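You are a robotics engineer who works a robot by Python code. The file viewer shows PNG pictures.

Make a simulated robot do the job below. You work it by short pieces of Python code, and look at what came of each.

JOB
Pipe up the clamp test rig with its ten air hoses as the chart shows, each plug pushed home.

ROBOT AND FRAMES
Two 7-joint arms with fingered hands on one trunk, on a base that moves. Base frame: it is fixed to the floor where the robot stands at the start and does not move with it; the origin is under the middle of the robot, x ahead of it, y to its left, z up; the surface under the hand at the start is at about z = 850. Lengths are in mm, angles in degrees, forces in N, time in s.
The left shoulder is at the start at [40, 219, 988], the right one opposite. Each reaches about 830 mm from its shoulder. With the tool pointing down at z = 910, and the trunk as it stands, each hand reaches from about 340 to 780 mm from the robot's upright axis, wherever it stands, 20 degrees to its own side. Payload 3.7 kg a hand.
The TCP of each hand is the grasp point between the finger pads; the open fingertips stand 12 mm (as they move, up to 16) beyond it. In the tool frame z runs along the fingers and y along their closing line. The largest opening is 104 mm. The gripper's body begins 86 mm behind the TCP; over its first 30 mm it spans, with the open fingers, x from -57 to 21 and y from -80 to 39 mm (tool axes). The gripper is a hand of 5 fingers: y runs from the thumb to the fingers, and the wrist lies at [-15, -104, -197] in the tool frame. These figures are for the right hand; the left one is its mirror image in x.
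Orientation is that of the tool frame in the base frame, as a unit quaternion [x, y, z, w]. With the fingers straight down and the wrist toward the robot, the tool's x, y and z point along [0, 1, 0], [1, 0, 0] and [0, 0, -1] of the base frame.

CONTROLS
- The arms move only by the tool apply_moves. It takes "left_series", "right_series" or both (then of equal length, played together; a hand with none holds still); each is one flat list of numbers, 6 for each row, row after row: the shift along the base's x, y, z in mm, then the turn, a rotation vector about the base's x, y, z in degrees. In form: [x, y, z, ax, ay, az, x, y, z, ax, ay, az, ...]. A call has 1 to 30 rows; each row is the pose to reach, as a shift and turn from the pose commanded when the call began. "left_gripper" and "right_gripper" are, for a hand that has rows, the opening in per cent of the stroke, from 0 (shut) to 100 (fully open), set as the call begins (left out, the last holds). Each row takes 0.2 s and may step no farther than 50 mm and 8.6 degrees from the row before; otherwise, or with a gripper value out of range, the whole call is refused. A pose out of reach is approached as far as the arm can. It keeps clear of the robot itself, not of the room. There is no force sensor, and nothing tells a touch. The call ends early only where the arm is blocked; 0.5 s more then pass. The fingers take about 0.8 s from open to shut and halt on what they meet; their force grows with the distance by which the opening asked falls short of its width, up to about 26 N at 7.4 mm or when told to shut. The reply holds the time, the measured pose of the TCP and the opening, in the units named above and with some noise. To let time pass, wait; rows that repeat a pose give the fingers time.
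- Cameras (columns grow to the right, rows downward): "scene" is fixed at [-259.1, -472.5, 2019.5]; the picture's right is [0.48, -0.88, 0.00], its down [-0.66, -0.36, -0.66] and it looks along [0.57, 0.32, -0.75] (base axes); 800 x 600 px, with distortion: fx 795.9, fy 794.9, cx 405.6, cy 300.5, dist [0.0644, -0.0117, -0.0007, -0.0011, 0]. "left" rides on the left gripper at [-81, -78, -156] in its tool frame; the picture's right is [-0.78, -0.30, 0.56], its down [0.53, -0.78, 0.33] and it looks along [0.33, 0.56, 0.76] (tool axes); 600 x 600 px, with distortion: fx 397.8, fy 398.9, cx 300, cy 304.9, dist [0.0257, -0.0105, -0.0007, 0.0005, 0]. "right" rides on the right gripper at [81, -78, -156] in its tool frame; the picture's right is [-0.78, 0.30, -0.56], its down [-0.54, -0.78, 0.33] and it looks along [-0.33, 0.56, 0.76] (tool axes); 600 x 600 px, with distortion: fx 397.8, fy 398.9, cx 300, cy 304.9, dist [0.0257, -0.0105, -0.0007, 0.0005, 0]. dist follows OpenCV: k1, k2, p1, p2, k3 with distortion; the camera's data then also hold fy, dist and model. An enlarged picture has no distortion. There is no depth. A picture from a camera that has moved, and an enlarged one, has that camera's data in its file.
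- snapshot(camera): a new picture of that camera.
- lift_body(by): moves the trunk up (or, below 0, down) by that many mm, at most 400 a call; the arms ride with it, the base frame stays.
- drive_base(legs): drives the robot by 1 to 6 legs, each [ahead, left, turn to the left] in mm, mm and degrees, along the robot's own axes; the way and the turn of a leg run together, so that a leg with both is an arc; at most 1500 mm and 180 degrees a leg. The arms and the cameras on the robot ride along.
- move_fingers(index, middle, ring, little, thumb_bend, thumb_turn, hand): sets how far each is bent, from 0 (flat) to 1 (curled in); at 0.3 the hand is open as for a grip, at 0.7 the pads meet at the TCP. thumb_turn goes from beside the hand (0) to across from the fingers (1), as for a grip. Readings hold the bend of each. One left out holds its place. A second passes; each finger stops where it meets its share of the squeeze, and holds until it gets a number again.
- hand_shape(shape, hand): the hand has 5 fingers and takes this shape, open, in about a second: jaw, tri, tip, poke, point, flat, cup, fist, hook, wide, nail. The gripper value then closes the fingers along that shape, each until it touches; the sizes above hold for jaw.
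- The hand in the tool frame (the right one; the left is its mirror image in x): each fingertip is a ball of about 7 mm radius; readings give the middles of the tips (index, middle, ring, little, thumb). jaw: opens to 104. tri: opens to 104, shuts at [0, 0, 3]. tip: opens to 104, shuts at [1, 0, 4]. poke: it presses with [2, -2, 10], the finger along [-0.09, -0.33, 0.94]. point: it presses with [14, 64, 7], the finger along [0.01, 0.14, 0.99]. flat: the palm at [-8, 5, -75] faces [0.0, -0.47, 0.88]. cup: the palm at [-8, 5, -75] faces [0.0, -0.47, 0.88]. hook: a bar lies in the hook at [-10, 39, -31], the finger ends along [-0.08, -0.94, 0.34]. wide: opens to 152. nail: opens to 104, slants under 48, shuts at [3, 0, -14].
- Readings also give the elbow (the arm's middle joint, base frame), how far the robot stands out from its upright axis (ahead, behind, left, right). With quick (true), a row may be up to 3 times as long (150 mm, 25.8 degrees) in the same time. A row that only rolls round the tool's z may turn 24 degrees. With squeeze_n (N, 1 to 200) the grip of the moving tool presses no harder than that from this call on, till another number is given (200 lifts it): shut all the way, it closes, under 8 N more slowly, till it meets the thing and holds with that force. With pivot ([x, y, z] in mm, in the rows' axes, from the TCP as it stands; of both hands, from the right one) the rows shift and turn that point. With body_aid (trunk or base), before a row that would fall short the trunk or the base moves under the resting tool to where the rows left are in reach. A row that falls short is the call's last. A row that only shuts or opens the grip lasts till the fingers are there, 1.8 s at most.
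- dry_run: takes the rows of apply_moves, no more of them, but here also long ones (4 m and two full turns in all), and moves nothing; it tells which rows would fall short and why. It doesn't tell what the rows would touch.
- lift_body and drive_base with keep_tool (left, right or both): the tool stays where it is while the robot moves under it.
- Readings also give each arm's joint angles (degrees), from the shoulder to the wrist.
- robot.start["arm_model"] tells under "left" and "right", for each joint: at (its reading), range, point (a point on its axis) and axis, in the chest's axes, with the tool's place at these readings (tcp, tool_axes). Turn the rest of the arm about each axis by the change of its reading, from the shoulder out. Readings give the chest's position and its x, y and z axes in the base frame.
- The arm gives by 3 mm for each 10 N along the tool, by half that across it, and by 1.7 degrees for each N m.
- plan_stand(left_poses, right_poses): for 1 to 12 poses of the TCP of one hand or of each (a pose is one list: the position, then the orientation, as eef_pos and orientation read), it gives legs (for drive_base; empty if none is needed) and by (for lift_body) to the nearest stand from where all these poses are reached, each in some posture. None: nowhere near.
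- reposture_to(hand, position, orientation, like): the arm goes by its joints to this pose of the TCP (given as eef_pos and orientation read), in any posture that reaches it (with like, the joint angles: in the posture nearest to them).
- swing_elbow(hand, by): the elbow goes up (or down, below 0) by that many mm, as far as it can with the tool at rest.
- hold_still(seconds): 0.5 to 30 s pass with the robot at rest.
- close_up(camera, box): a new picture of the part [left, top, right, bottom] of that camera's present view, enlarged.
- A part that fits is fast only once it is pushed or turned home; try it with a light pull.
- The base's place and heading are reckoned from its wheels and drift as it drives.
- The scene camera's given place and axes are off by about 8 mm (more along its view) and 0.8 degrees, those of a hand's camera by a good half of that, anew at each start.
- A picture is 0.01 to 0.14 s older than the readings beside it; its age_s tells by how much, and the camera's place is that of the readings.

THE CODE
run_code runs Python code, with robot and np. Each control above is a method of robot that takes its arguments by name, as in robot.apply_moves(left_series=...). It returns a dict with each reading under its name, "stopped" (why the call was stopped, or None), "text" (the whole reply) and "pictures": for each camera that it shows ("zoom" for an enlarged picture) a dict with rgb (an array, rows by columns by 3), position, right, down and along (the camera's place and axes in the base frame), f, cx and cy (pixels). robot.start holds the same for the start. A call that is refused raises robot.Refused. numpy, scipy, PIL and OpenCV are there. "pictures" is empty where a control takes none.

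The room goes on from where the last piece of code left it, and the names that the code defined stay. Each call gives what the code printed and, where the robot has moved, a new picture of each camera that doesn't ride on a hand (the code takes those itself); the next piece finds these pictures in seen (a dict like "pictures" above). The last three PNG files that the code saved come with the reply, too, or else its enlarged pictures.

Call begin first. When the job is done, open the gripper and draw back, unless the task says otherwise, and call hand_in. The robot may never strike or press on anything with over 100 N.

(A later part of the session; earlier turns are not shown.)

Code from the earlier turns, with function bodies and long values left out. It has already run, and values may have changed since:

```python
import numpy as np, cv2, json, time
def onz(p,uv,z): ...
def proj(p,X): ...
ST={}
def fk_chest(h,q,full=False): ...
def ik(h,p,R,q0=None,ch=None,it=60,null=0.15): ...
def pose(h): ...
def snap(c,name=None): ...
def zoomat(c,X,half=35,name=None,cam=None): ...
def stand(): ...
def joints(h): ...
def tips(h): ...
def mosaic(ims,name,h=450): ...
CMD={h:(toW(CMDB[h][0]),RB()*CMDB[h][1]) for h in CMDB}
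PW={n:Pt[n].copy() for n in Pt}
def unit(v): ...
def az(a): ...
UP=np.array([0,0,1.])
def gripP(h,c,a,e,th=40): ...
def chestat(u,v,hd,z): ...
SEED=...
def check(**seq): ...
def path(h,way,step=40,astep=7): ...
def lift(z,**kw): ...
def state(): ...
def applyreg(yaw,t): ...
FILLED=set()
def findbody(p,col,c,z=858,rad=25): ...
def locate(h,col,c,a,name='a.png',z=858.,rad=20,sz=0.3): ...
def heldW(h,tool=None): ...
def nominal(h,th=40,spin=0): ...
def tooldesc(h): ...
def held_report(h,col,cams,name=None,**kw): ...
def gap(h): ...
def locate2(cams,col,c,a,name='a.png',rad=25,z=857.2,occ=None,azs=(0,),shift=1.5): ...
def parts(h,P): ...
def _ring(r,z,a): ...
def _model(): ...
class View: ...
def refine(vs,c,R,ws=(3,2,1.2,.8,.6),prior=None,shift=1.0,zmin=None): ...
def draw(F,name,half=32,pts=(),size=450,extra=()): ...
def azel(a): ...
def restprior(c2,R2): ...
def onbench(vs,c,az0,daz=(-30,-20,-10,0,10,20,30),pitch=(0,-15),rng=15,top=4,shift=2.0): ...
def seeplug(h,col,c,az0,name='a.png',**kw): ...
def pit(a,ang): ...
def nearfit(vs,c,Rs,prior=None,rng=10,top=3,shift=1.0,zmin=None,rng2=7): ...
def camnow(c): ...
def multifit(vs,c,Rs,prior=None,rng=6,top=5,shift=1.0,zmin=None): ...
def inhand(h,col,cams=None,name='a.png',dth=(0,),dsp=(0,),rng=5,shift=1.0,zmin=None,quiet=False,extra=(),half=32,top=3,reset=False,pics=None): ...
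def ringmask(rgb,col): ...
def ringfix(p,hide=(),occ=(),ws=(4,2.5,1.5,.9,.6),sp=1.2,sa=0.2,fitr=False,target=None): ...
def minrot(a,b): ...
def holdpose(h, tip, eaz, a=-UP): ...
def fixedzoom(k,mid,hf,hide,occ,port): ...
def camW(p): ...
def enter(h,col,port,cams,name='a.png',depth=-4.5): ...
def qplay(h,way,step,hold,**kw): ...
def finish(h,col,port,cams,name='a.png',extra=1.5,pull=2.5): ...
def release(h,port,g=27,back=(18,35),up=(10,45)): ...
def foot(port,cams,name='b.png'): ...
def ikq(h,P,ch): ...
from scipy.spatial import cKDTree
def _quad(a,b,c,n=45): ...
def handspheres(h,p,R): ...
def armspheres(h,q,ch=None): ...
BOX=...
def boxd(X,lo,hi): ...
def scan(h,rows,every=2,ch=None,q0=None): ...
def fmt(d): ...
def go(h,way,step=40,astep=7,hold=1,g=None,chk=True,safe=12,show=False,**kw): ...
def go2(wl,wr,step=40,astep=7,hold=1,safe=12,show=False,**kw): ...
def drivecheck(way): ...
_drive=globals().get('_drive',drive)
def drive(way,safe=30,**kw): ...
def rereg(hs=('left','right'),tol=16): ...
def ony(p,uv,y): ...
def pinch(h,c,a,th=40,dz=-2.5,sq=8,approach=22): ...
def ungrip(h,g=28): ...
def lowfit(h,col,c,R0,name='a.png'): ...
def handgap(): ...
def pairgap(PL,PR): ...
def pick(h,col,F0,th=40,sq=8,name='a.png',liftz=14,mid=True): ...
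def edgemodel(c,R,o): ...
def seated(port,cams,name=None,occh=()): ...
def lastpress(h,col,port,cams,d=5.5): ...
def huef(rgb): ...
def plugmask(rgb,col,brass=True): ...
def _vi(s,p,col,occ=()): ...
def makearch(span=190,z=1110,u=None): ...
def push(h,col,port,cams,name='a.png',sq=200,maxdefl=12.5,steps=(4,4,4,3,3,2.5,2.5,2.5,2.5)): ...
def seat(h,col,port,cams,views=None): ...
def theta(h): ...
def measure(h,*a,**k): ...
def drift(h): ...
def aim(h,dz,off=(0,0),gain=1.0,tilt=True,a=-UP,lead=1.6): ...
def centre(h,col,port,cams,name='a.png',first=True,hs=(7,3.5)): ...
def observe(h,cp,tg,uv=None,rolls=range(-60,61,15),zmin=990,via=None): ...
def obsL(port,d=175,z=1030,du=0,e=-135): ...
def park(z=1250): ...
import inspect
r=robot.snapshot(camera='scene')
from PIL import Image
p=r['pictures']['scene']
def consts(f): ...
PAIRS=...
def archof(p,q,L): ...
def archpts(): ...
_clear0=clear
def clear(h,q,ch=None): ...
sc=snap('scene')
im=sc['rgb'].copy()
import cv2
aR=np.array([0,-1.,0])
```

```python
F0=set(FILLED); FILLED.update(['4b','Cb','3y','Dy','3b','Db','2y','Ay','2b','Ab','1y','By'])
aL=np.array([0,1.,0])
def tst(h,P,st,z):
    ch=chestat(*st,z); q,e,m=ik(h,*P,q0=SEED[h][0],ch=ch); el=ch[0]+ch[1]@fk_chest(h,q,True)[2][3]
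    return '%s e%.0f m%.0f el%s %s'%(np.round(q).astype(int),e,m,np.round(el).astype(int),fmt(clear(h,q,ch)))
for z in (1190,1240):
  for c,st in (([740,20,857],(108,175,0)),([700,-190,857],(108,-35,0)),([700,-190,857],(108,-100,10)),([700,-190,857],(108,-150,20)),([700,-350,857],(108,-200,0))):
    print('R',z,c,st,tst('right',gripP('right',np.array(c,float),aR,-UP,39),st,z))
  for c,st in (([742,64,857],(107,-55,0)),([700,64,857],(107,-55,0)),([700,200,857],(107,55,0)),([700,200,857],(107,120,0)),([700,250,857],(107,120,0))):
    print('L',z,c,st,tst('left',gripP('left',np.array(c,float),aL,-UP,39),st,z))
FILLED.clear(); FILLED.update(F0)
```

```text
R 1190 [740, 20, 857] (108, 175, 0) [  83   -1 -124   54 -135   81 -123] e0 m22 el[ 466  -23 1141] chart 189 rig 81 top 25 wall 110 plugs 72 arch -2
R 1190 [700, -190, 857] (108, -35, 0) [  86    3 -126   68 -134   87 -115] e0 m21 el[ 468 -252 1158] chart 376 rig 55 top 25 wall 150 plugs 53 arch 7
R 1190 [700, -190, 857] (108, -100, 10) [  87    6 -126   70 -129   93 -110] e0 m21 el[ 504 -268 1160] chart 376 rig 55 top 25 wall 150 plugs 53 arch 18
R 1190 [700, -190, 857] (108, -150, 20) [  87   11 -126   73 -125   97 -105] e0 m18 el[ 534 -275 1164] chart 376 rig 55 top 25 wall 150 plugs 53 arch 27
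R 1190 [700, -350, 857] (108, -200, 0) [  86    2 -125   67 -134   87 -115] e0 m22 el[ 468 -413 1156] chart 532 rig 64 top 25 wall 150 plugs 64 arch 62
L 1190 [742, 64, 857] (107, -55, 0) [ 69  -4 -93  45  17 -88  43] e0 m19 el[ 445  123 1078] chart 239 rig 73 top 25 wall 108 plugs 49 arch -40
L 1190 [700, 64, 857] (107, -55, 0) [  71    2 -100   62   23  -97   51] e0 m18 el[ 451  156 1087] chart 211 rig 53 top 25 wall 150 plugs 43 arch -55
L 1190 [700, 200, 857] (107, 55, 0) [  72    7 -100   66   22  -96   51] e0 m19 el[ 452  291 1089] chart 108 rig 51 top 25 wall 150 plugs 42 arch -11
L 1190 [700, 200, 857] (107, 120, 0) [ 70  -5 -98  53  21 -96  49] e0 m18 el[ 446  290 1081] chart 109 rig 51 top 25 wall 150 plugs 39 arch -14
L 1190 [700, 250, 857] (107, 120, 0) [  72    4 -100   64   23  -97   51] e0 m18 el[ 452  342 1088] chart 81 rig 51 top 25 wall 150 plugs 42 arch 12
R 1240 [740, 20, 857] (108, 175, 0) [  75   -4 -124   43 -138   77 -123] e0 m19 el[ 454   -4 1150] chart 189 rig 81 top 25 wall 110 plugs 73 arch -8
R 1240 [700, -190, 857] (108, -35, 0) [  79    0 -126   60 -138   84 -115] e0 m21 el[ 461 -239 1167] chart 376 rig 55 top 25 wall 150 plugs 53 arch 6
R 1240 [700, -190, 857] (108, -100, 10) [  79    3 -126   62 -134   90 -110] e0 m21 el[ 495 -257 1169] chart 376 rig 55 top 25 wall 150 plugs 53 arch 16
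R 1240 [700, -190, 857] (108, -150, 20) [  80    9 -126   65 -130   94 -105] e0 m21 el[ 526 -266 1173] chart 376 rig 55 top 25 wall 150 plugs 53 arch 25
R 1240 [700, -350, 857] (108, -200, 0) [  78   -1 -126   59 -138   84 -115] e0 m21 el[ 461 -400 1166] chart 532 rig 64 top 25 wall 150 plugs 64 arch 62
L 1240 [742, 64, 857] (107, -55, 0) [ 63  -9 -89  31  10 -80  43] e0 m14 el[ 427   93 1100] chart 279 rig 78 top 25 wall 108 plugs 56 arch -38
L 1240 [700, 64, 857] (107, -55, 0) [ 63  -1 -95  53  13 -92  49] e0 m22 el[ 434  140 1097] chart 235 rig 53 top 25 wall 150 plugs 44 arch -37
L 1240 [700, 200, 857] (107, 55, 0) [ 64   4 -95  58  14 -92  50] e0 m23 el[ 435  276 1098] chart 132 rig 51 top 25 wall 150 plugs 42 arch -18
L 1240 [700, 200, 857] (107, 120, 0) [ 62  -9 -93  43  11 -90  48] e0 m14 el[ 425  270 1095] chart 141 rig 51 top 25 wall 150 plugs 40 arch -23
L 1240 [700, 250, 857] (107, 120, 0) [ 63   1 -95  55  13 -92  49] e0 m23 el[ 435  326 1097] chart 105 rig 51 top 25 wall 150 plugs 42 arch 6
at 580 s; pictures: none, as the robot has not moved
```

```python
def withfilled(extra):
    FILLED.clear(); FILLED.update(F0); FILLED.update(extra)
for extra in (['4b','Cb'],['4b','Cb','3y','Dy'],['4b','Cb','3y','Dy','3b','Db','2y','Ay']):
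    withfilled(extra); print(extra)
    for z in (1230,1280):
      for st in ((108,200,10),(108,200,25),(108,280,10)):
        out=[]
        for c,th in (([708,307,857],105),([803,286,857],105),([803,286,857],85),([835,109,857],105),([835,109,857],80)):
            P=gripP('right',np.array(c,float),aR,-UP,th); ch=chestat(*st,z); q,e,m=ik('right',*P,q0=SEED['right'][0],ch=ch); d=clear('right',q,ch)
            out.append('e%.0f m%.0f a%.0f c%.0f r%.0f'%(e,m,d['arch'],d['chart'],d['rig']))
        print('  ',z,st,' | '.join(out))
withfilled([])
print(BOX)
```

```text
['4b', 'Cb']
   1230 (108, 200, 10) e0 m26 a16 c48 r104 | e0 m28 a-5 c103 r19 | e3 m9 a32 c63 r21 | e0 m39 a35 c272 r-13 | e0 m38 a36 c204 r-12
   1230 (108, 200, 25) e0 m18 a42 c48 r104 | e0 m31 a37 c103 r19 | e0 m37 a39 c65 r19 | e0 m42 a53 c272 r-13 | e0 m32 a66 c204 r-12
   1230 (108, 280, 10) e0 m22 a2 c48 r104 | e0 m42 a-1 c103 r19 | e0 m31 a26 c65 r19 | e0 m25 a32 c272 r-13 | e0 m41 a27 c204 r-12
   1280 (108, 200, 10) e0 m22 a23 c48 r104 | e0 m22 a5 c103 r19 | e28 m0 a51 c59 r36 | e0 m31 a52 c272 r-13 | e0 m27 a28 c204 r-12
   1280 (108, 200, 25) e0 m13 a50 c48 r104 | e0 m28 a53 c103 r19 | e0 m36 a59 c65 r19 | e0 m41 a72 c272 r-13 | e0 m31 a89 c204 r-12
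   1280 (108, 280, 10) e0 m17 a11 c48 r104 | e0 m39 a15 c103 r19 | e0 m26 a50 c65 r19 | e0 m15 a28 c272 r-13 | e0 m37 a33 c204 r-12
['4b', 'Cb', '3y', 'Dy']
   1230 (108, 200, 10) e0 m26 a16 c48 r104 | e0 m28 a-5 c103 r19 | e3 m9 a32 c63 r21 | e0 m39 a35 c272 r-13 | e0 m38 a36 c204 r-12
   1230 (108, 200, 25) e0 m18 a42 c48 r104 | e0 m31 a37 c103 r19 | e0 m37 a39 c65 r19 | e0 m42 a53 c272 r-13 | e0 m32 a66 c204 r-12
   1230 (108, 280, 10) e0 m22 a2 c48 r104 | e0 m42 a-1 c103 r19 | e0 m31 a26 c65 r19 | e0 m25 a32 c272 r-13 | e0 m41 a27 c204 r-12
   1280 (108, 200, 10) e0 m22 a23 c48 r104 | e0 m22 a5 c103 r19 | e28 m0 a51 c59 r36 | e0 m31 a52 c272 r-13 | e0 m27 a28 c204 r-12
   1280 (108, 200, 25) e0 m13 a50 c48 r104 | e0 m28 a53 c103 r19 | e0 m36 a59 c65 r19 | e0 m41 a72 c272 r-13 | e0 m31 a89 c204 r-12
   1280 (108, 280, 10) e0 m17 a11 c48 r104 | e0 m39 a15 c103 r19 | e0 m26 a50 c65 r19 | e0 m15 a28 c272 r-13 | e0 m37 a33 c204 r-12
['4b', 'Cb', '3y', 'Dy', '3b', 'Db', '2y', 'Ay']
   1230 (108, 200, 10) e0 m26 a16 c48 r104 | e0 m28 a-5 c103 r19 | e3 m9 a13 c63 r21 | e0 m39 a35 c272 r-13 | e0 m38 a36 c204 r-12
   1230 (108, 200, 25) e0 m18 a42 c48 r104 | e0 m31 a37 c103 r19 | e0 m37 a39 c65 r19 | e0 m42 a53 c272 r-13 | e0 m32 a66 c204 r-12
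   1230 (108, 280, 10) e0 m22 a2 c48 r104 | e0 m42 a-1 c103 r19 | e0 m31 a26 c65 r19 | e0 m25 a28 c272 r-13 | e0 m41 a27 c204 r-12
   1280 (108, 200, 10) e0 m22 a23 c48 r104 | e0 m22 a5 c103 r19 | e28 m0 a17 c59 r36 | e0 m31 a52 c272 r-13 | e0 m27 a28 c204 r-12
   1280 (108, 200, 25) e0 m13 a50 c48 r104 | e0 m28 a53 c103 r19 | e0 m36 a59 c65 r19 | e0 m41 a72 c272 r-13 | e0 m31 a89 c204 r-12
   1280 (108, 280, 10) e0 m17 a11 c48 r104 | e0 m39 a15 c103 r19 | e0 m26 a50 c65 r19 | e0 m15 a28 c272 r-13 | e0 m37 a33 c204 r-12
[([440, -14, 850], [526, 198, 915.3]), ([430, -150, 850], [526, -103, 915.3]), ([222, 216.2, 850], [366, 264.2, 903.4]), ([222, 106.30000000000001, 850], [366, 154.3, 903.4]), ([222, -3.6000000000000014, 850], [366, 44.4, 903.4]), ([222, -113.5, 850], [366, -65.5, 903.4]), ([872, -443, 850], [900, 860, 915])]
at 580 s; pictures: none, as the robot has not moved
```

```python
print({k:v for k,v in ST.items() if 'left' not in k[:5] and 'right' not in k[:5] and k not in('text','pictures')})
for z in (1190,1240):
  for c,st in (([770,112,857],(108,260,0)),([770,112,857],(108,230,10)),([770,112,857],(100,200,20)),([770,112,857],(100,170,25))):
    for th in (39,50):
      print('R',z,c,st,th,tst('right',gripP('right',np.array(c,float),aR,-UP,th),st,z))
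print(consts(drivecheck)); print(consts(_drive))
```

```text
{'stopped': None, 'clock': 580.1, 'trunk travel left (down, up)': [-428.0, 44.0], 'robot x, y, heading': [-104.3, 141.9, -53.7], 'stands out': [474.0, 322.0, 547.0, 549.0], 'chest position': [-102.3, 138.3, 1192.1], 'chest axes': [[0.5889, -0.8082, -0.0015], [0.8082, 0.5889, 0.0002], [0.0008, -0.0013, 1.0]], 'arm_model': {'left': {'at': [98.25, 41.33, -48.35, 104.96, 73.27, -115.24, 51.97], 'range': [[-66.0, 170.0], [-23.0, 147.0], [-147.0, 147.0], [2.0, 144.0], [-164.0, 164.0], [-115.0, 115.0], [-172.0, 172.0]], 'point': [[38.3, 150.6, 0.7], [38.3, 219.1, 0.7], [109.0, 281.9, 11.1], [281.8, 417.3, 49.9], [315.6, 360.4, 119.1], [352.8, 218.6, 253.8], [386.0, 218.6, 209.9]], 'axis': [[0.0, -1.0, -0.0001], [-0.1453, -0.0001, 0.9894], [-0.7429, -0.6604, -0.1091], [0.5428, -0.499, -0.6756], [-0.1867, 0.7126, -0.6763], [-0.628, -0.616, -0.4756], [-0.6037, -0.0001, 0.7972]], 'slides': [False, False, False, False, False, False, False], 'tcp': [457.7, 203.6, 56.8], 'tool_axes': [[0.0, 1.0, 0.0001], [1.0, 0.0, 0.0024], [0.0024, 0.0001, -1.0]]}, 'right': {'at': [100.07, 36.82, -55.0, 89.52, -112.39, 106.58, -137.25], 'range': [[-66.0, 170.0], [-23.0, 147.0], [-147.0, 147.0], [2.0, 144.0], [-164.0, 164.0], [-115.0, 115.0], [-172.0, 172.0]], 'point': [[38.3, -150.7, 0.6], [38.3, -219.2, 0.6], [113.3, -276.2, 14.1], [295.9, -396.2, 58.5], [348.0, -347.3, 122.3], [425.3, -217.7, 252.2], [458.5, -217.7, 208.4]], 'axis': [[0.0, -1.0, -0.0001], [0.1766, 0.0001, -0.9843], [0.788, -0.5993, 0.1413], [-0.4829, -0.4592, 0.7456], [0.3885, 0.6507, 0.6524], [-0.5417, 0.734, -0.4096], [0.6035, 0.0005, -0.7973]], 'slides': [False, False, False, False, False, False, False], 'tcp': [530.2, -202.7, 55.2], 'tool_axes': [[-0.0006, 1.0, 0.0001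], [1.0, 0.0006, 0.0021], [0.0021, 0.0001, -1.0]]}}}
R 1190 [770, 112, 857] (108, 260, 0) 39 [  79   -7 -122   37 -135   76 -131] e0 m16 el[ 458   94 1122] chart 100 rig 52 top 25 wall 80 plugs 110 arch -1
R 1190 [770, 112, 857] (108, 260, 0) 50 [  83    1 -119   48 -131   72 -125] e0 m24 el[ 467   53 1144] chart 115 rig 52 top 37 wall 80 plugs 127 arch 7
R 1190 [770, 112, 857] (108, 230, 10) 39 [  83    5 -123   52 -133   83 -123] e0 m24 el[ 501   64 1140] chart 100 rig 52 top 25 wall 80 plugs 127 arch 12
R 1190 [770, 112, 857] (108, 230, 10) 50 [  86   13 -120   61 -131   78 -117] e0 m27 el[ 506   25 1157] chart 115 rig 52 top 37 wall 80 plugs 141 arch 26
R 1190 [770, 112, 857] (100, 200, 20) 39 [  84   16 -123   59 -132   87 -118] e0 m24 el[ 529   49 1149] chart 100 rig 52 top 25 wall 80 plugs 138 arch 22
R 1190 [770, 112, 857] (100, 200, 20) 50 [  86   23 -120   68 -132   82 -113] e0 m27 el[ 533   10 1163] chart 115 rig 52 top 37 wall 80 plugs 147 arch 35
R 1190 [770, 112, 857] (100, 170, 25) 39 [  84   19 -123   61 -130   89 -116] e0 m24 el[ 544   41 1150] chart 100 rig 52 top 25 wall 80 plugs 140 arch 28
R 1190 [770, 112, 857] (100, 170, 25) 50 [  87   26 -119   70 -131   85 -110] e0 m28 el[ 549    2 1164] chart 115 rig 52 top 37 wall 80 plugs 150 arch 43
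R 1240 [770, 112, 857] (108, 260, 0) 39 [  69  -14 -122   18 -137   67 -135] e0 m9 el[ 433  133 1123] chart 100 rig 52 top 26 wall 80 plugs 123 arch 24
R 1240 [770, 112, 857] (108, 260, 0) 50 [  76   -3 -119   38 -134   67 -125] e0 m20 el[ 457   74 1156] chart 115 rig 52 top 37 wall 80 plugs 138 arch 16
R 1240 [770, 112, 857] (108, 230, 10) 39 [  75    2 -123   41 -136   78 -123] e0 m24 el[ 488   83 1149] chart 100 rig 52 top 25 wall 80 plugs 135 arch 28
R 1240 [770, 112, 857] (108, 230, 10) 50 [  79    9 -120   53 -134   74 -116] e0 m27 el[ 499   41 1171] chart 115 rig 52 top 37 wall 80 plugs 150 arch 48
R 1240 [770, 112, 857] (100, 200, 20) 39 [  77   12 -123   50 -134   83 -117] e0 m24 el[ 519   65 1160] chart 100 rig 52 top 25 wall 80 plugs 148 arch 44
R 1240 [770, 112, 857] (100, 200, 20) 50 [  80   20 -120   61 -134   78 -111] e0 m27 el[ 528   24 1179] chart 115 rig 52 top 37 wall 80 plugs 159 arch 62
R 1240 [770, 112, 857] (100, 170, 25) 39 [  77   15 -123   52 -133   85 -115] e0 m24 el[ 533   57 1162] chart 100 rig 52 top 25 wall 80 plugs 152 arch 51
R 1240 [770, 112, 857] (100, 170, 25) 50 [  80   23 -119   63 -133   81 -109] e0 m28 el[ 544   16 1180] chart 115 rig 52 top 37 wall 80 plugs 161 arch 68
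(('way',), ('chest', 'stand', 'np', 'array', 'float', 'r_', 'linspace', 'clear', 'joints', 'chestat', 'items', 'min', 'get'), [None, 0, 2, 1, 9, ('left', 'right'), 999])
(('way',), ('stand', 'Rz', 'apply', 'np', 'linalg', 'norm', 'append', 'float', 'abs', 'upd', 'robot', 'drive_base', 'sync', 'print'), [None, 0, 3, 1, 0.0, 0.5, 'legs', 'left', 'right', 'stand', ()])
at 580 s; pictures: none, as the robot has not moved
```

```python
a10,e10=pit(aR,10)
withfilled(['4b','Cb','3y','Dy','3b','Db','2y','Ay','2b','Ab','1y','By'])
for z in (1190,1230):
  for st in ((108,60,0),(108,100,0),(108,140,0),(108,100,-10),(108,60,8)):
    for cl,cr in (([740,240,857],[710,-195,880]),([720,200,857],[700,-235,880])):
      PL=gripP('left',np.array(cl,float),aL,-UP,39); PR=gripP('right',np.array(cr,float),a10,e10,39)
      ch=chestat(*st,z); o=[]
      for h,P in (('left',PL),('right',PR)):
        q,e,m=ik(h,*P,q0=SEED[h][0],ch=ch); d=clear(h,q,ch); o.append('%s e%.0f m%.0f a%.0f c%.0f r%.0f'%(h[0],e,m,d['arch'],d['chart'],d['rig']))
      print(z,st,cl,' | '.join(o))
withfilled([])
```

```text
1190 (108, 60, 0) [740, 240, 857] l e0 m26 a21 c98 r74 | r e0 m26 a36 c398 r82
1190 (108, 60, 0) [720, 200, 857] l e0 m22 a-3 c113 r65 | r e0 m22 a35 c435 r80
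1190 (108, 100, 0) [740, 240, 857] l e0 m24 a21 c97 r73 | r e0 m23 a33 c398 r82
1190 (108, 100, 0) [720, 200, 857] l e0 m19 a-5 c115 r65 | r e0 m19 a35 c435 r80
1190 (108, 140, 0) [740, 240, 857] l e0 m16 a18 c104 r72 | r e0 m20 a28 c398 r82
1190 (108, 140, 0) [720, 200, 857] l e0 m10 a-12 c126 r65 | r e0 m17 a32 c435 r80
1190 (108, 100, -10) [740, 240, 857] l e0 m20 a43 c61 r81 | r e0 m26 a25 c398 r82
1190 (108, 100, -10) [720, 200, 857] l e0 m16 a18 c81 r65 | r e0 m24 a32 c435 r80
1190 (108, 60, 8) [740, 240, 857] l e0 m17 a-9 c136 r68 | r e0 m23 a39 c398 r82
1190 (108, 60, 8) [720, 200, 857] l e0 m14 a-25 c149 r62 | r e0 m19 a35 c435 r80
1230 (108, 60, 0) [740, 240, 857] l e0 m28 a15 c121 r76 | r e0 m23 a37 c398 r82
1230 (108, 60, 0) [720, 200, 857] l e0 m24 a-12 c134 r65 | r e0 m19 a35 c435 r80
1230 (108, 100, 0) [740, 240, 857] l e0 m21 a13 c123 r75 | r e0 m20 a35 c398 r82
1230 (108, 100, 0) [720, 200, 857] l e0 m16 a-16 c141 r65 | r e0 m17 a35 c435 r80
1230 (108, 140, 0) [740, 240, 857] l e0 m11 a0 c138 r75 | r e0 m17 a31 c398 r82
1230 (108, 140, 0) [720, 200, 857] l e0 m5 a-31 c165 r65 | r e0 m14 a33 c435 r80
1230 (108, 100, -10) [740, 240, 857] l e0 m23 a37 c79 r81 | r e0 m24 a26 c398 r82
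1230 (108, 100, -10) [720, 200, 857] l e0 m19 a13 c97 r65 | r e0 m21 a32 c435 r80
1230 (108, 60, 8) [740, 240, 857] l e0 m13 a-33 c167 r72 | r e0 m20 a40 c398 r82
1230 (108, 60, 8) [720, 200, 857] l e0 m10 a-49 c180 r65 | r e0 m16 a35 c435 r80
at 580 s; pictures: none, as the robot has not moved
```

```python
for th in (39,55):
    print(tst('right',gripP('right',np.array([770,112,857.]),aR,-UP,th),(92,215,15),1225))
lift(1225)
r=drive([(-120,215,15),(92,215,15)])
state()
```

```text
[  77    7 -122   44 -134   80 -123] e0 m25 el[ 493   75 1146] chart 100 rig 52 top 25 wall 80 plugs 132 arch 26
[  82   18 -118   59 -133   73 -114] e0 m29 el[ 505   15 1173] chart 124 rig 52 top 41 wall 80 plugs 150 arch 49
drive chart 231 rig 268 top 320 wall 285 plugs 249 arch 144
stand [ 93.53 215.53  15.21]
stand [ 93.53 215.53  15.21] chest z 1221.3000000000004
left [ 407.68  507.07 1281.8 ] cmd [ 405.71  506.92 1282.15] q [ 105.8   55.1  -52.1  115.4   98.1 -102.3   39.3] open 23.9 elbow [ 189.61  731.48 1289.7 ]
right [ 550.21  131.72 1261.6 ] cmd [ 548.15  131.65 1263.02] q [ 129.2   59.4  -91.1  109.   -71.2   78.2 -160.9] open 29.7 elbow [ 386.49 -200.93 1334.9 ]
at 586 s; pictures: scene
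```

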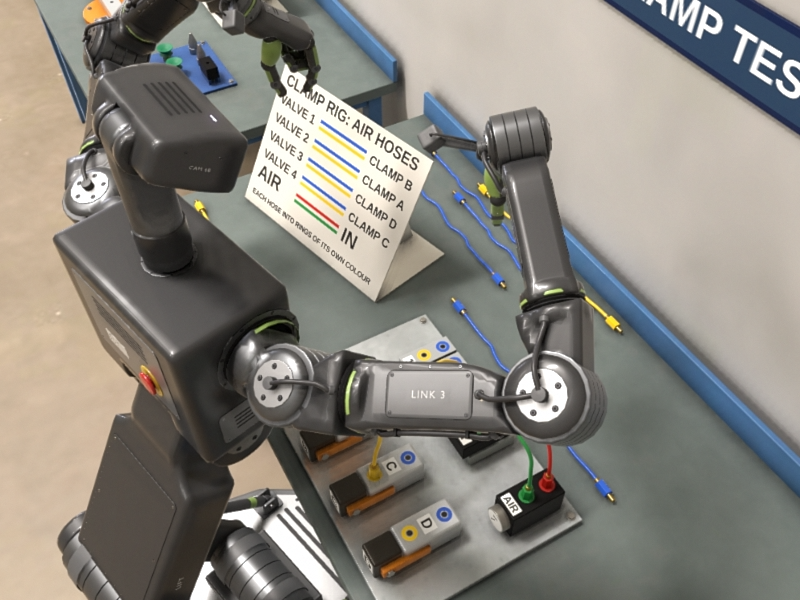

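```python
rereg()
c=np.array([770,112,857.2])
way=[gripP('right',c+[-50,0,290],aR,-UP,75),gripP('right',c+[0,0,170],aR,-UP,55),gripP('right',c+[0,0,75],aR,-UP,40)]
ok=go('right',way,g=28,show=True,hold=2)
state()
F=seeplug('right','b',c,-90)
print(F['c'],azel(F['a']))
```

```text
reg [[], ['1y', '1b', '2y', '2b', '3y', '3b', '4b']] [-0.69  1.75 -6.35] res 0.21
right chart 102 rig 70 top 104 wall 80 plugs 193 arch 67
stand [ 96.32 214.01  14.52] chest z 1225.8000000000004
left [ 412.8   503.14 1281.2 ] cmd [ 412.03  501.54 1282.15] q [ 105.6   55.5  -52.1  116.2   98.1 -101.9   39.6] open 23.9 elbow [ 192.46  727.36 1290.3 ]
right [772.09 114.11 934.7 ] cmd [770.   114.83 934.58] q [  88.8   10.5 -123.5   56.8 -128.9   84.6 -123.3] open 30.6 elbow [ 502.03   48.03 1205.  ]
plug [776.45 106.7  857.55] az,el [-90.51   0.51] spin -3 inl 102 [115] sh []
   rel GP [  4.33  -4.46 -75.91] meas-cmd [ 2.1  -0.83  1.24]
[776.45 106.7  857.55] [-90.51   0.51]
at 591 s; pictures: scene, a.png
```

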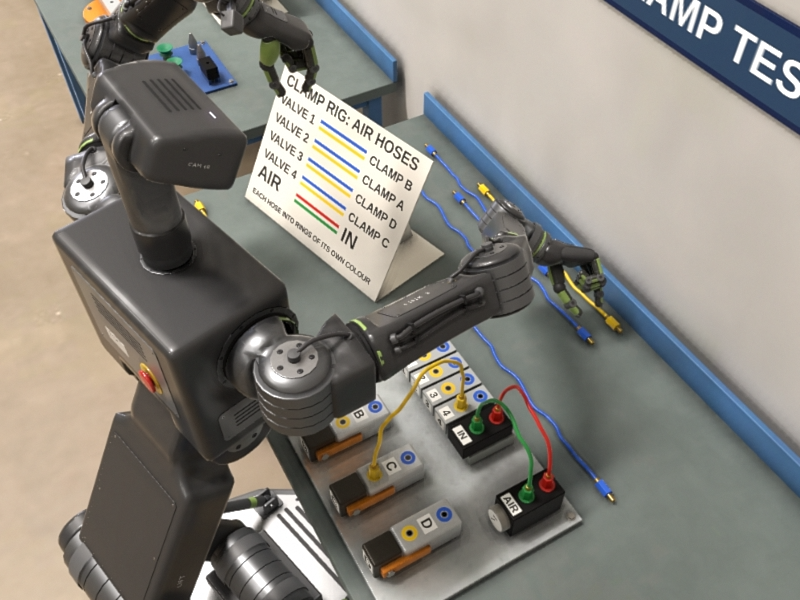

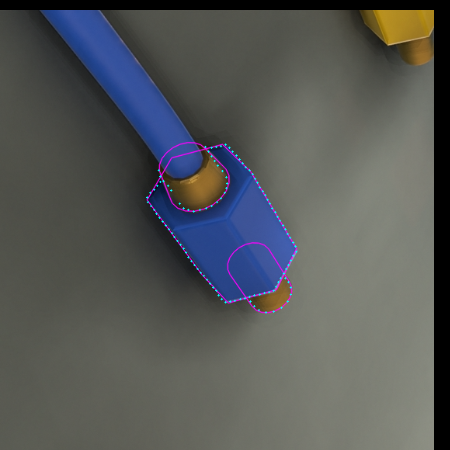

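```python
_gripP0=gripP
def pick2(h,col,F,tail=1.2,**k):
    global gripP
    gripP=lambda h_,c,a,e,th=40:_gripP0(h_,np.array(c,float)-tail*unit(np.array(a,float)),a,e,th)
    try: r=pick(h,col,F,th=39,**k)
    finally: gripP=_gripP0
    if r and gap(h)>21: qplay(h,[(None,None)],3,1,**{h+'_gripper':0,'squeeze_n':13})
    print('picked',r,'gap %.1f'%gap(h)); return r
pick2('right','b',F)
```

```text
bias [-0.45 -0.93  0.68] moved [0.04 0.22 1.33] [-90.38   0.39] inl 87 [94]
  dz -1.5 plug-tips: up -0.3 across -1.6 along 1.0 defl [0.59 0.37 1.51] inl 70 [78]
  gap 27.4 -> 28.4
597 right c [1.16 1.69 4.19] th 40.6 side 0.1 spin -24 off e 1.4 al -0.4 gap 28.4 | tilt [ -0.34 -57.28] inl 36 [39] sh []
picked True gap 27.2
at 598 s; pictures: scene, a.png
```

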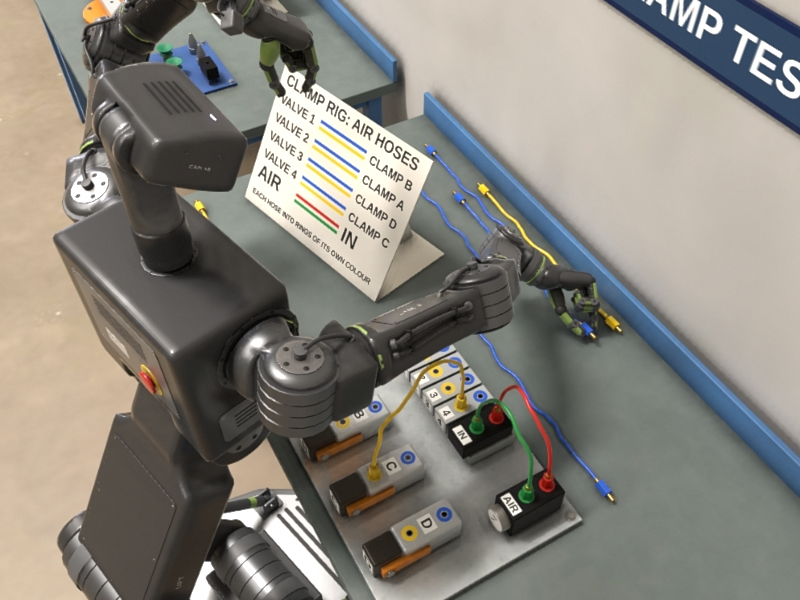

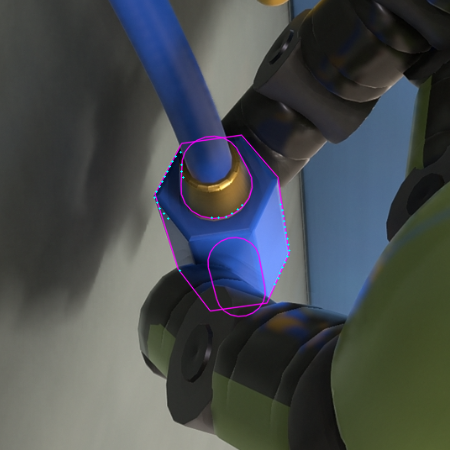

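```python
a,e=pit(az(-86),8)
go('right',[gripP('right',np.array([772,95,882.]),a,e,39)],step=10,show=True)
r=drive([(104,92,-2)],safe=15)
state(); print(gap('right'), heldW('right')[0])
sc=snap('scene'); Image.fromarray(sc['rgb'][120:600,350:800]).resize((900,960),Image.LANCZOS).save('/tmp/b.png')
```

```text
right chart 117 rig 49 top 51 wall 77 plugs 153 arch 42
drive chart 132 rig 43 top 63 wall 69 plugs 112 arch 50
stand [100.74  92.93  -2.78]
stand [100.74  92.93  -2.78] chest z 1222.0000000000005
left [ 489.56  276.8  1280.9 ] cmd [ 489.65  274.04 1282.18] q [ 106.    55.2  -52.1  115.7   98.3 -102.3   39.5] open 23.9 elbow [ 348.24  552.67 1286.5 ]
right [ 714.23 -219.41  885.7 ] cmd [ 712.9  -218.47  885.07] q [  85.5   18.  -121.2   63.4 -134.6   76.7 -118.6] open 13.1 elbow [ 431.5 -224.  1187.3]
27.61104851323108 [ 715.42 -221.76  881.85]
at 602 s; pictures: scene, b.png
```

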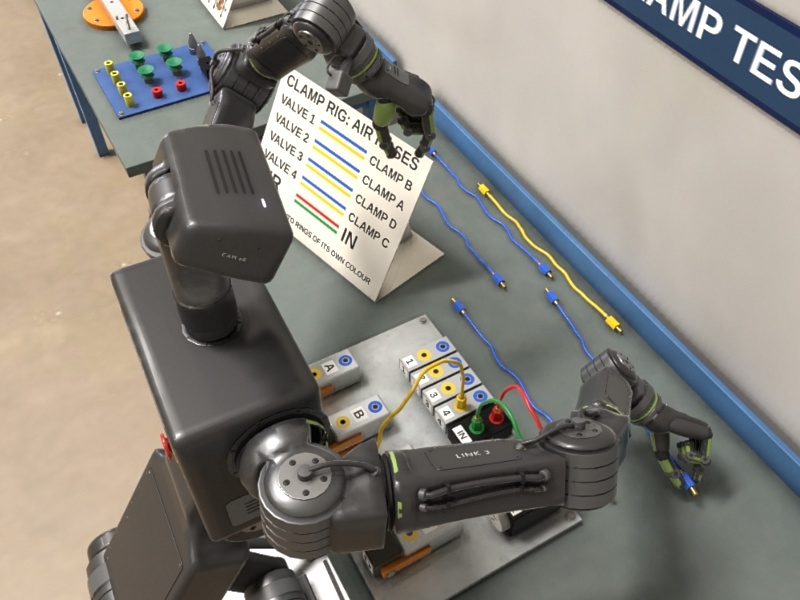

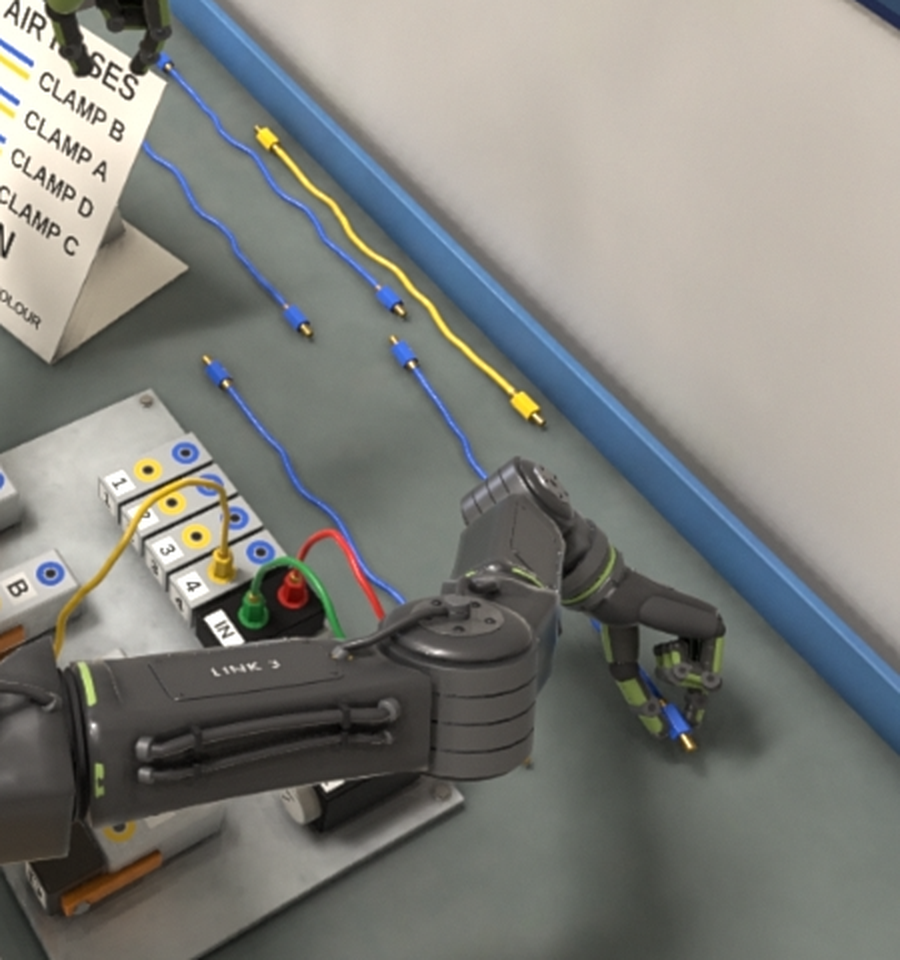

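```python
cL=onz(sc,(551,296),857.2); print(cL)
tip=onz(sc,(546.5,289),857.2); print(tip, azel(tip-cL))
for st,z in (((101,93,-3),1222),((101,93,-3),1195),((108,70,-5),1195)):
    for dz,th in ((0,39),(75,40)):
        print(st,z,dz,tst('left',gripP('left',cL+[0,0,dz],az(90),-UP,th),st,z))
a,e=pit(az(-95),10); PR=gripP('right',np.array([715,-221,884.]),a,e,39)
print([pairgap(gripP('left',cL+[0,0,dz],az(90),-UP,th),PR) for dz,th in ((0,39),(75,40),(170,55))])
```

```text
[777.16 217.46 857.2 ]
[780.43 236.56 857.2 ] [80.27  0.  ]
(101, 93, -3) 1222 0 [ 66 -17 -87   8  12 -67  38] e1 m6 el[ 425  186 1105] chart 205 rig 45 top 26 wall 73 plugs 99 arch 60
(101, 93, -3) 1222 75 [ 74  -2 -91  40  21 -85  38] e0 m21 el[ 460  264 1138] chart 142 rig 64 top 104 wall 73 plugs 157 arch 121
(101, 93, -3) 1195 0 [ 69  -8 -88  27  14 -77  38] e0 m15 el[ 444  231 1084] chart 152 rig 45 top 26 wall 73 plugs 107 arch 84
(101, 93, -3) 1195 75 [ 78   0 -92  44  24 -87  37] e0 m23 el[ 465  273 1128] chart 128 rig 64 top 104 wall 73 plugs 157 arch 123
(108, 70, -5) 1195 0 [ 69   4 -91  44  17 -84  42] e0 m27 el[ 467  261 1083] chart 116 rig 45 top 26 wall 73 plugs 120 arch 104
(108, 70, -5) 1195 75 [ 79   9 -95  56  27 -91  41] e0 m24 el[ 483  288 1135] chart 110 rig 64 top 104 wall 73 plugs 157 arch 134
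[np.float64(44.681026912228575), np.float64(44.44975313204537), np.float64(97.97267657157605)]
at 602 s; pictures: none, as the robot has not moved
```

```python
go('right',[PR],step=10)
lift(1195,keep_tool='right')
drive([(105,70,-5)],safe=15,keep_tool='right')
state(); print(gap('right'))
aLp=az(88)
way=[gripP('left',cL+[-130,0,330],aLp,-UP,80),gripP('left',cL+[-20,0,190],aLp,-UP,58),gripP('left',cL+[0,0,75],aLp,-UP,40)]
print([round(pairgap(w,CMD['right'])) for w in way])
for w in way: print(tst('left',w,stand(),1195))
```

```text
drive chart 193 rig 97 top 67 wall 124 plugs 93 arch 47
stand [106.19  72.32  -5.18]
stand [106.19  72.32  -5.18] chest z 1197.7000000000005
left [ 500.64  236.78 1254.3 ] cmd [ 500.68  235.84 1255.18] q [ 105.7   55.3  -52.   115.9   98.1 -102.1   39.6] open 23.9 elbow [ 368.22  519.13 1260.1 ]
right [ 715.15 -218.08  887.1 ] cmd [ 715.54 -217.03  887.33] q [  89.8   18.3 -120.5   71.4 -135.7   74.  -120.9] open 13.8 elbow [ 425.05 -263.6  1188.2 ]
26.994443872767594
[277, 109, 43]
[120  40 -94  99  78 -91  56] e0 m24 el[ 408  454 1323] chart 203 rig 246 top 294 wall 203 plugs 319 arch 266
[ 98  23 -97  76  51 -89  46] e0 m26 el[ 476  364 1234] chart 127 rig 159 top 233 wall 94 plugs 232 arch 188
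[ 79  10 -95  58  26 -90  40] e0 m25 el[ 482  295 1134] chart 106 rig 65 top 104 wall 74 plugs 153 arch 133
at 607 s; pictures: scene
```

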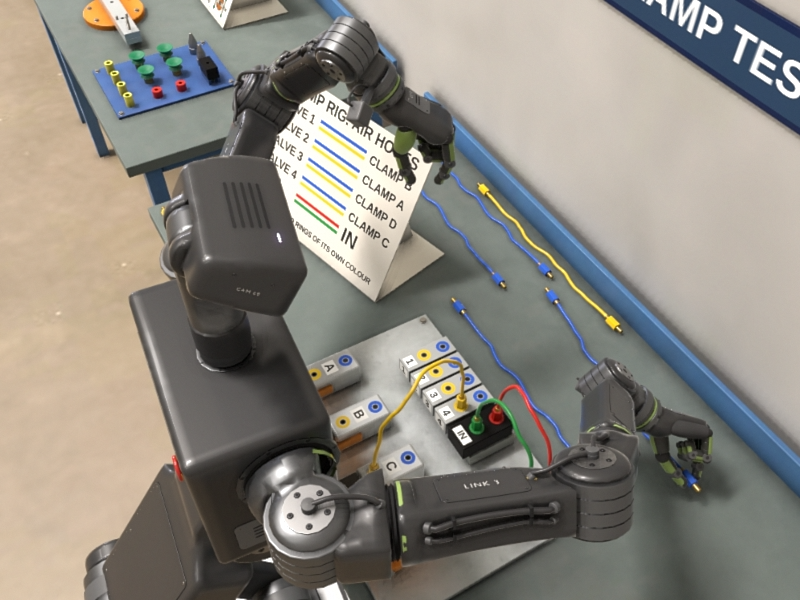

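```python
go('left',way,g=28,show=True,hold=2)
print(handgap())
F=seeplug('left','b',cL,88)
```

```text
left chart 121 rig 65 top 104 wall 74 plugs 153 arch 133
43.867932253041445
plug [780.5  209.21 857.47] az,el [83.49  0.37] spin -3 inl 94 [107] sh []
   rel GP [  2.31  -7.64 -75.35] meas-cmd [ 1.04 -0.62  0.61]
at 614 s; pictures: scene, a.png
```

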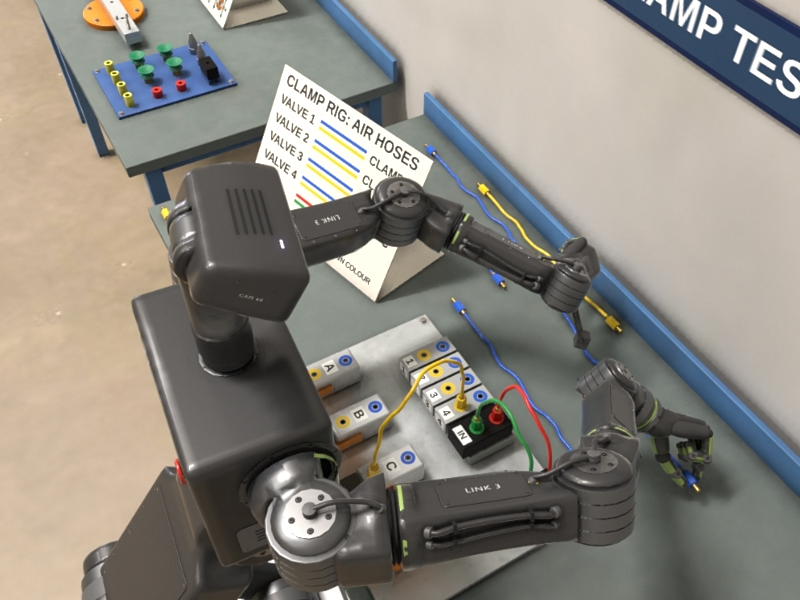

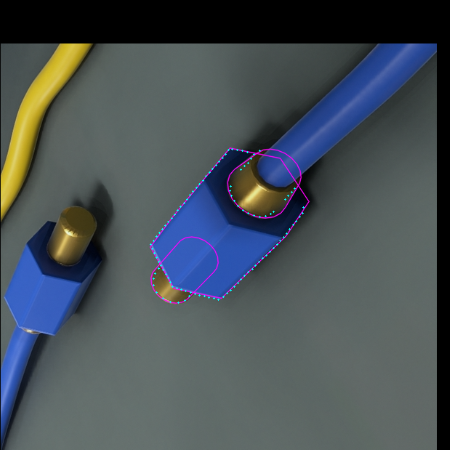

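```python
P=gripP('left',F['c'],unit(F['a']*[1,1,0]),-UP,39); g_=pairgap(P,CMD['right']); print(g_,tst('left',P,stand(),1195))
if g_>20: pick2('left','b',F)
print(gap('right'))
```

```text
42.47145419453098 [ 69   7 -91  50  15 -82  40] e0 m30 el[ 466  278 1080] chart 104 rig 46 top 26 wall 74 plugs 111 arch 105
  bias [ 0.26  0.66 -1.  ] moved [ 0.1  -0.12  0.86] [83.46  0.18] inl 63 [79]
  dz -1.5 plug-tips: up -1.1 across 1.1 along 0.1 defl [-0.89  1.19  2.34] inl 63 [68]
  dz -3.0 plug-tips: up -0.7 across 0.7 along 0.5 defl [-0.88  1.05  2.34] inl 62 [67]
  gap 27.1 -> 28.5
624 left c [-0.35 -1.68  6.14] th 43.3 side -3.1 spin 26 off e 1.8 al 2.9 gap 28.5 | tilt [ 3.44 57.04] inl 26 [29] sh []
picked True gap 27.2
26.370058778849923
at 625 s; pictures: scene, a.png
```

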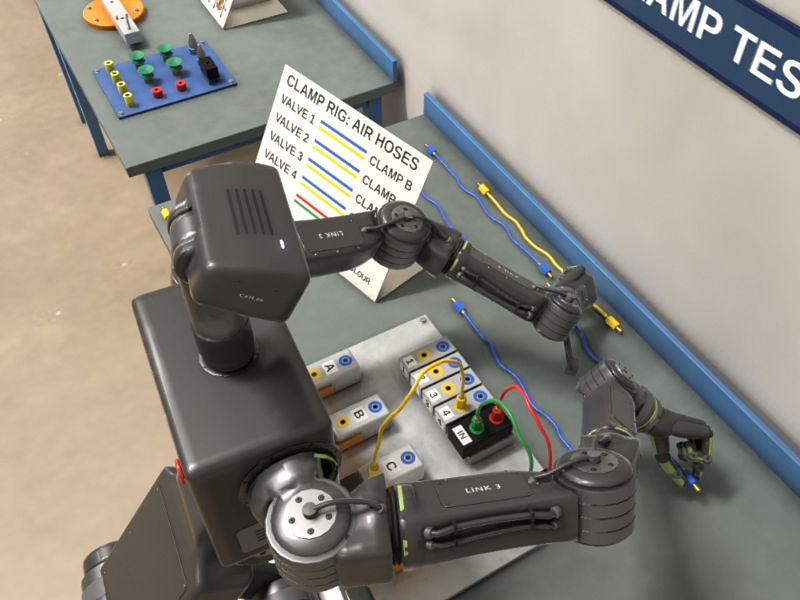

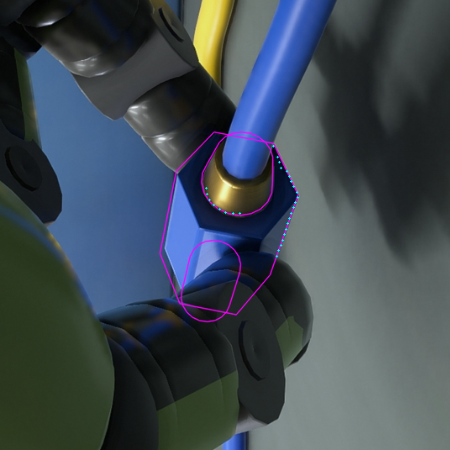

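```python
ok=makearch(span=170,z=1130)
print(ok,gap('left'),gap('right'))
state()
inhand('left','b',['own','other'],dth=(-10,0,10),dsp=(-10,0,10),shift=2,name='a.png',reset=True)
inhand('right','b',['own','other'],dth=(-10,0,10),dsp=(-10,0,10),shift=2,name='b.png')
```

```text
[62, 153, 159]
left chart 84 rig 50 top 56 wall 77 plugs 128 arch 119
right chart 421 rig 104 top 71 wall 130 plugs 103 arch 53
True 9.590099061010788 19.209633000138236
stand [106.14  72.4   -5.08] chest z 1191.6000000000004
left [ 698.28   82.17 1130.8 ] cmd [ 697.85   82.41 1132.88] q [ 82.8  38.7 -64.1  95.8  68.4 -63.   74.6] open 0.0 elbow [ 438.77  446.   1172.8 ]
right [ 695.38  -93.35 1133.3 ] cmd [ 697.85  -92.25 1132.88] q [  96.    44.9  -83.2   85.5  -83.    49.4 -131.1] open 10.1 elbow [ 343.14 -382.95 1220.5 ]
Traceback (most recent call last):
  File "code114", line 4, in <module>
    inhand('left','b',['own','other'],dth=(-10,0,10),dsp=(-10,0,10),shift=2,name='a.png',reset=True)
    ~~~~~~^^^^^^^^^^^^^^^^^^^^^^^^^^^^^^^^^^^^^^^^^^^^^^^^^^^^^^^^^^^^^^^^^^^^^^^^^^^^^^^^^^^^^^^^^^
KeyError: 'own_eef_pos'
at 631 s; pictures: scene
```

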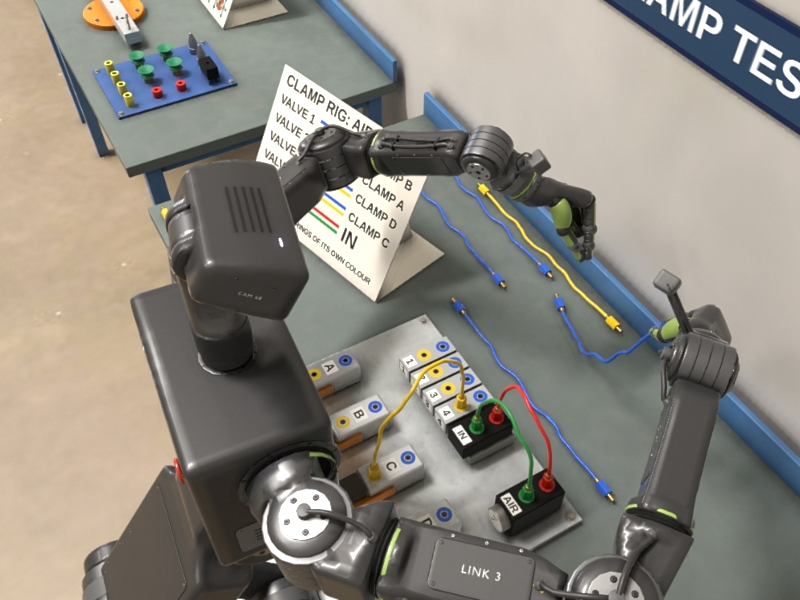

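```python
X=pose('right')[0]
zr=zoomat('right',X,45); zl=zoomat('left',X,45); zs=zoomat('scene',X,60)
mosaic([zr['rgb'],zl['rgb'],zs['rgb']],'a.png',500)
snap('right','b.png'); snap('left','c.png')
print(gap('right'),tips('right'))
```

```text
19.209633000138236 [[  1.4  11.1   3.5]
 [ -8.9  -3.1 -59.7]
 [-24.8  -4.4 -64.7]
 [-36.9  -5.9 -70.2]
 [ -0.1  -7.9   1.1]]
at 631 s; pictures: a.png, b.png, c.png
```

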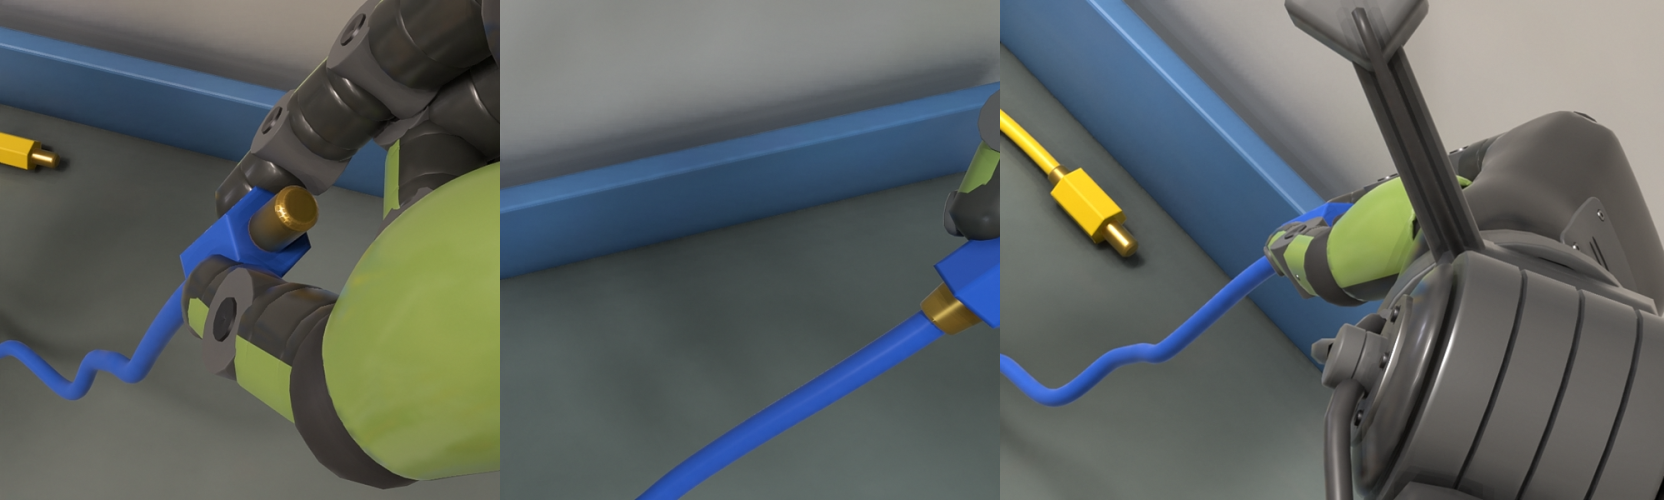

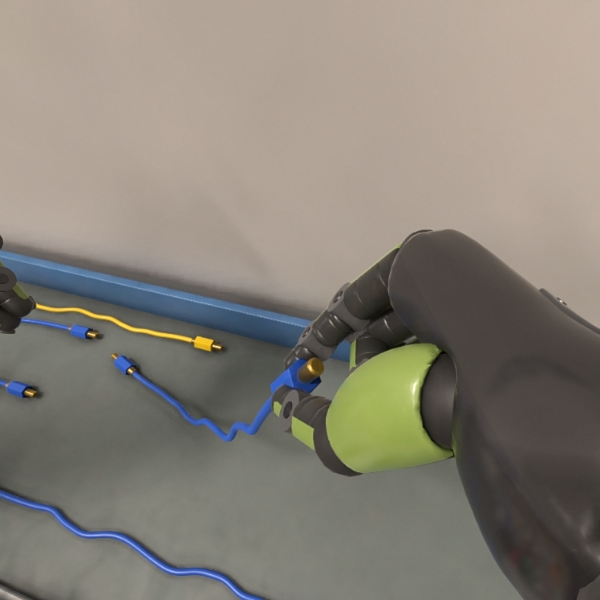

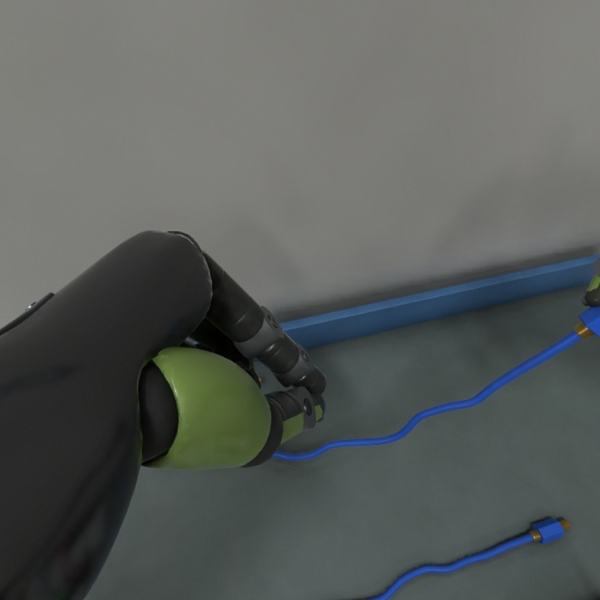

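```python
R0=CMD['right'][1]
ok=go('right',[(np.array([702,-140,1040.]),R0),(np.array([712,-195,930.]),R0),(np.array([715,-205,880.]),R0)],step=16,show=True)
print(gap('right'))
X=pose('right')[0]
zr=zoomat('right',X,45); zs=zoomat('scene',X,60)
mosaic([zr['rgb'],zs['rgb']],'a.png',500)
```

```text
right chart 508 rig 108 top 43 wall 136 plugs 167 arch 156
!! right err 5.8 0.4 [ 714.3  -204.27  885.7 ] [49.7, 38.6, -43.4, 63.6, -91.1, 49.7, -172.3]
['right hand out of reach, approached as far as the arm can: row 19 (row 19: joint 7 at its end (1 is at the shoulder); short by 5.0 mm and 0.0 degrees)']
17.657293110780035
at 637 s; pictures: scene, a.png
```

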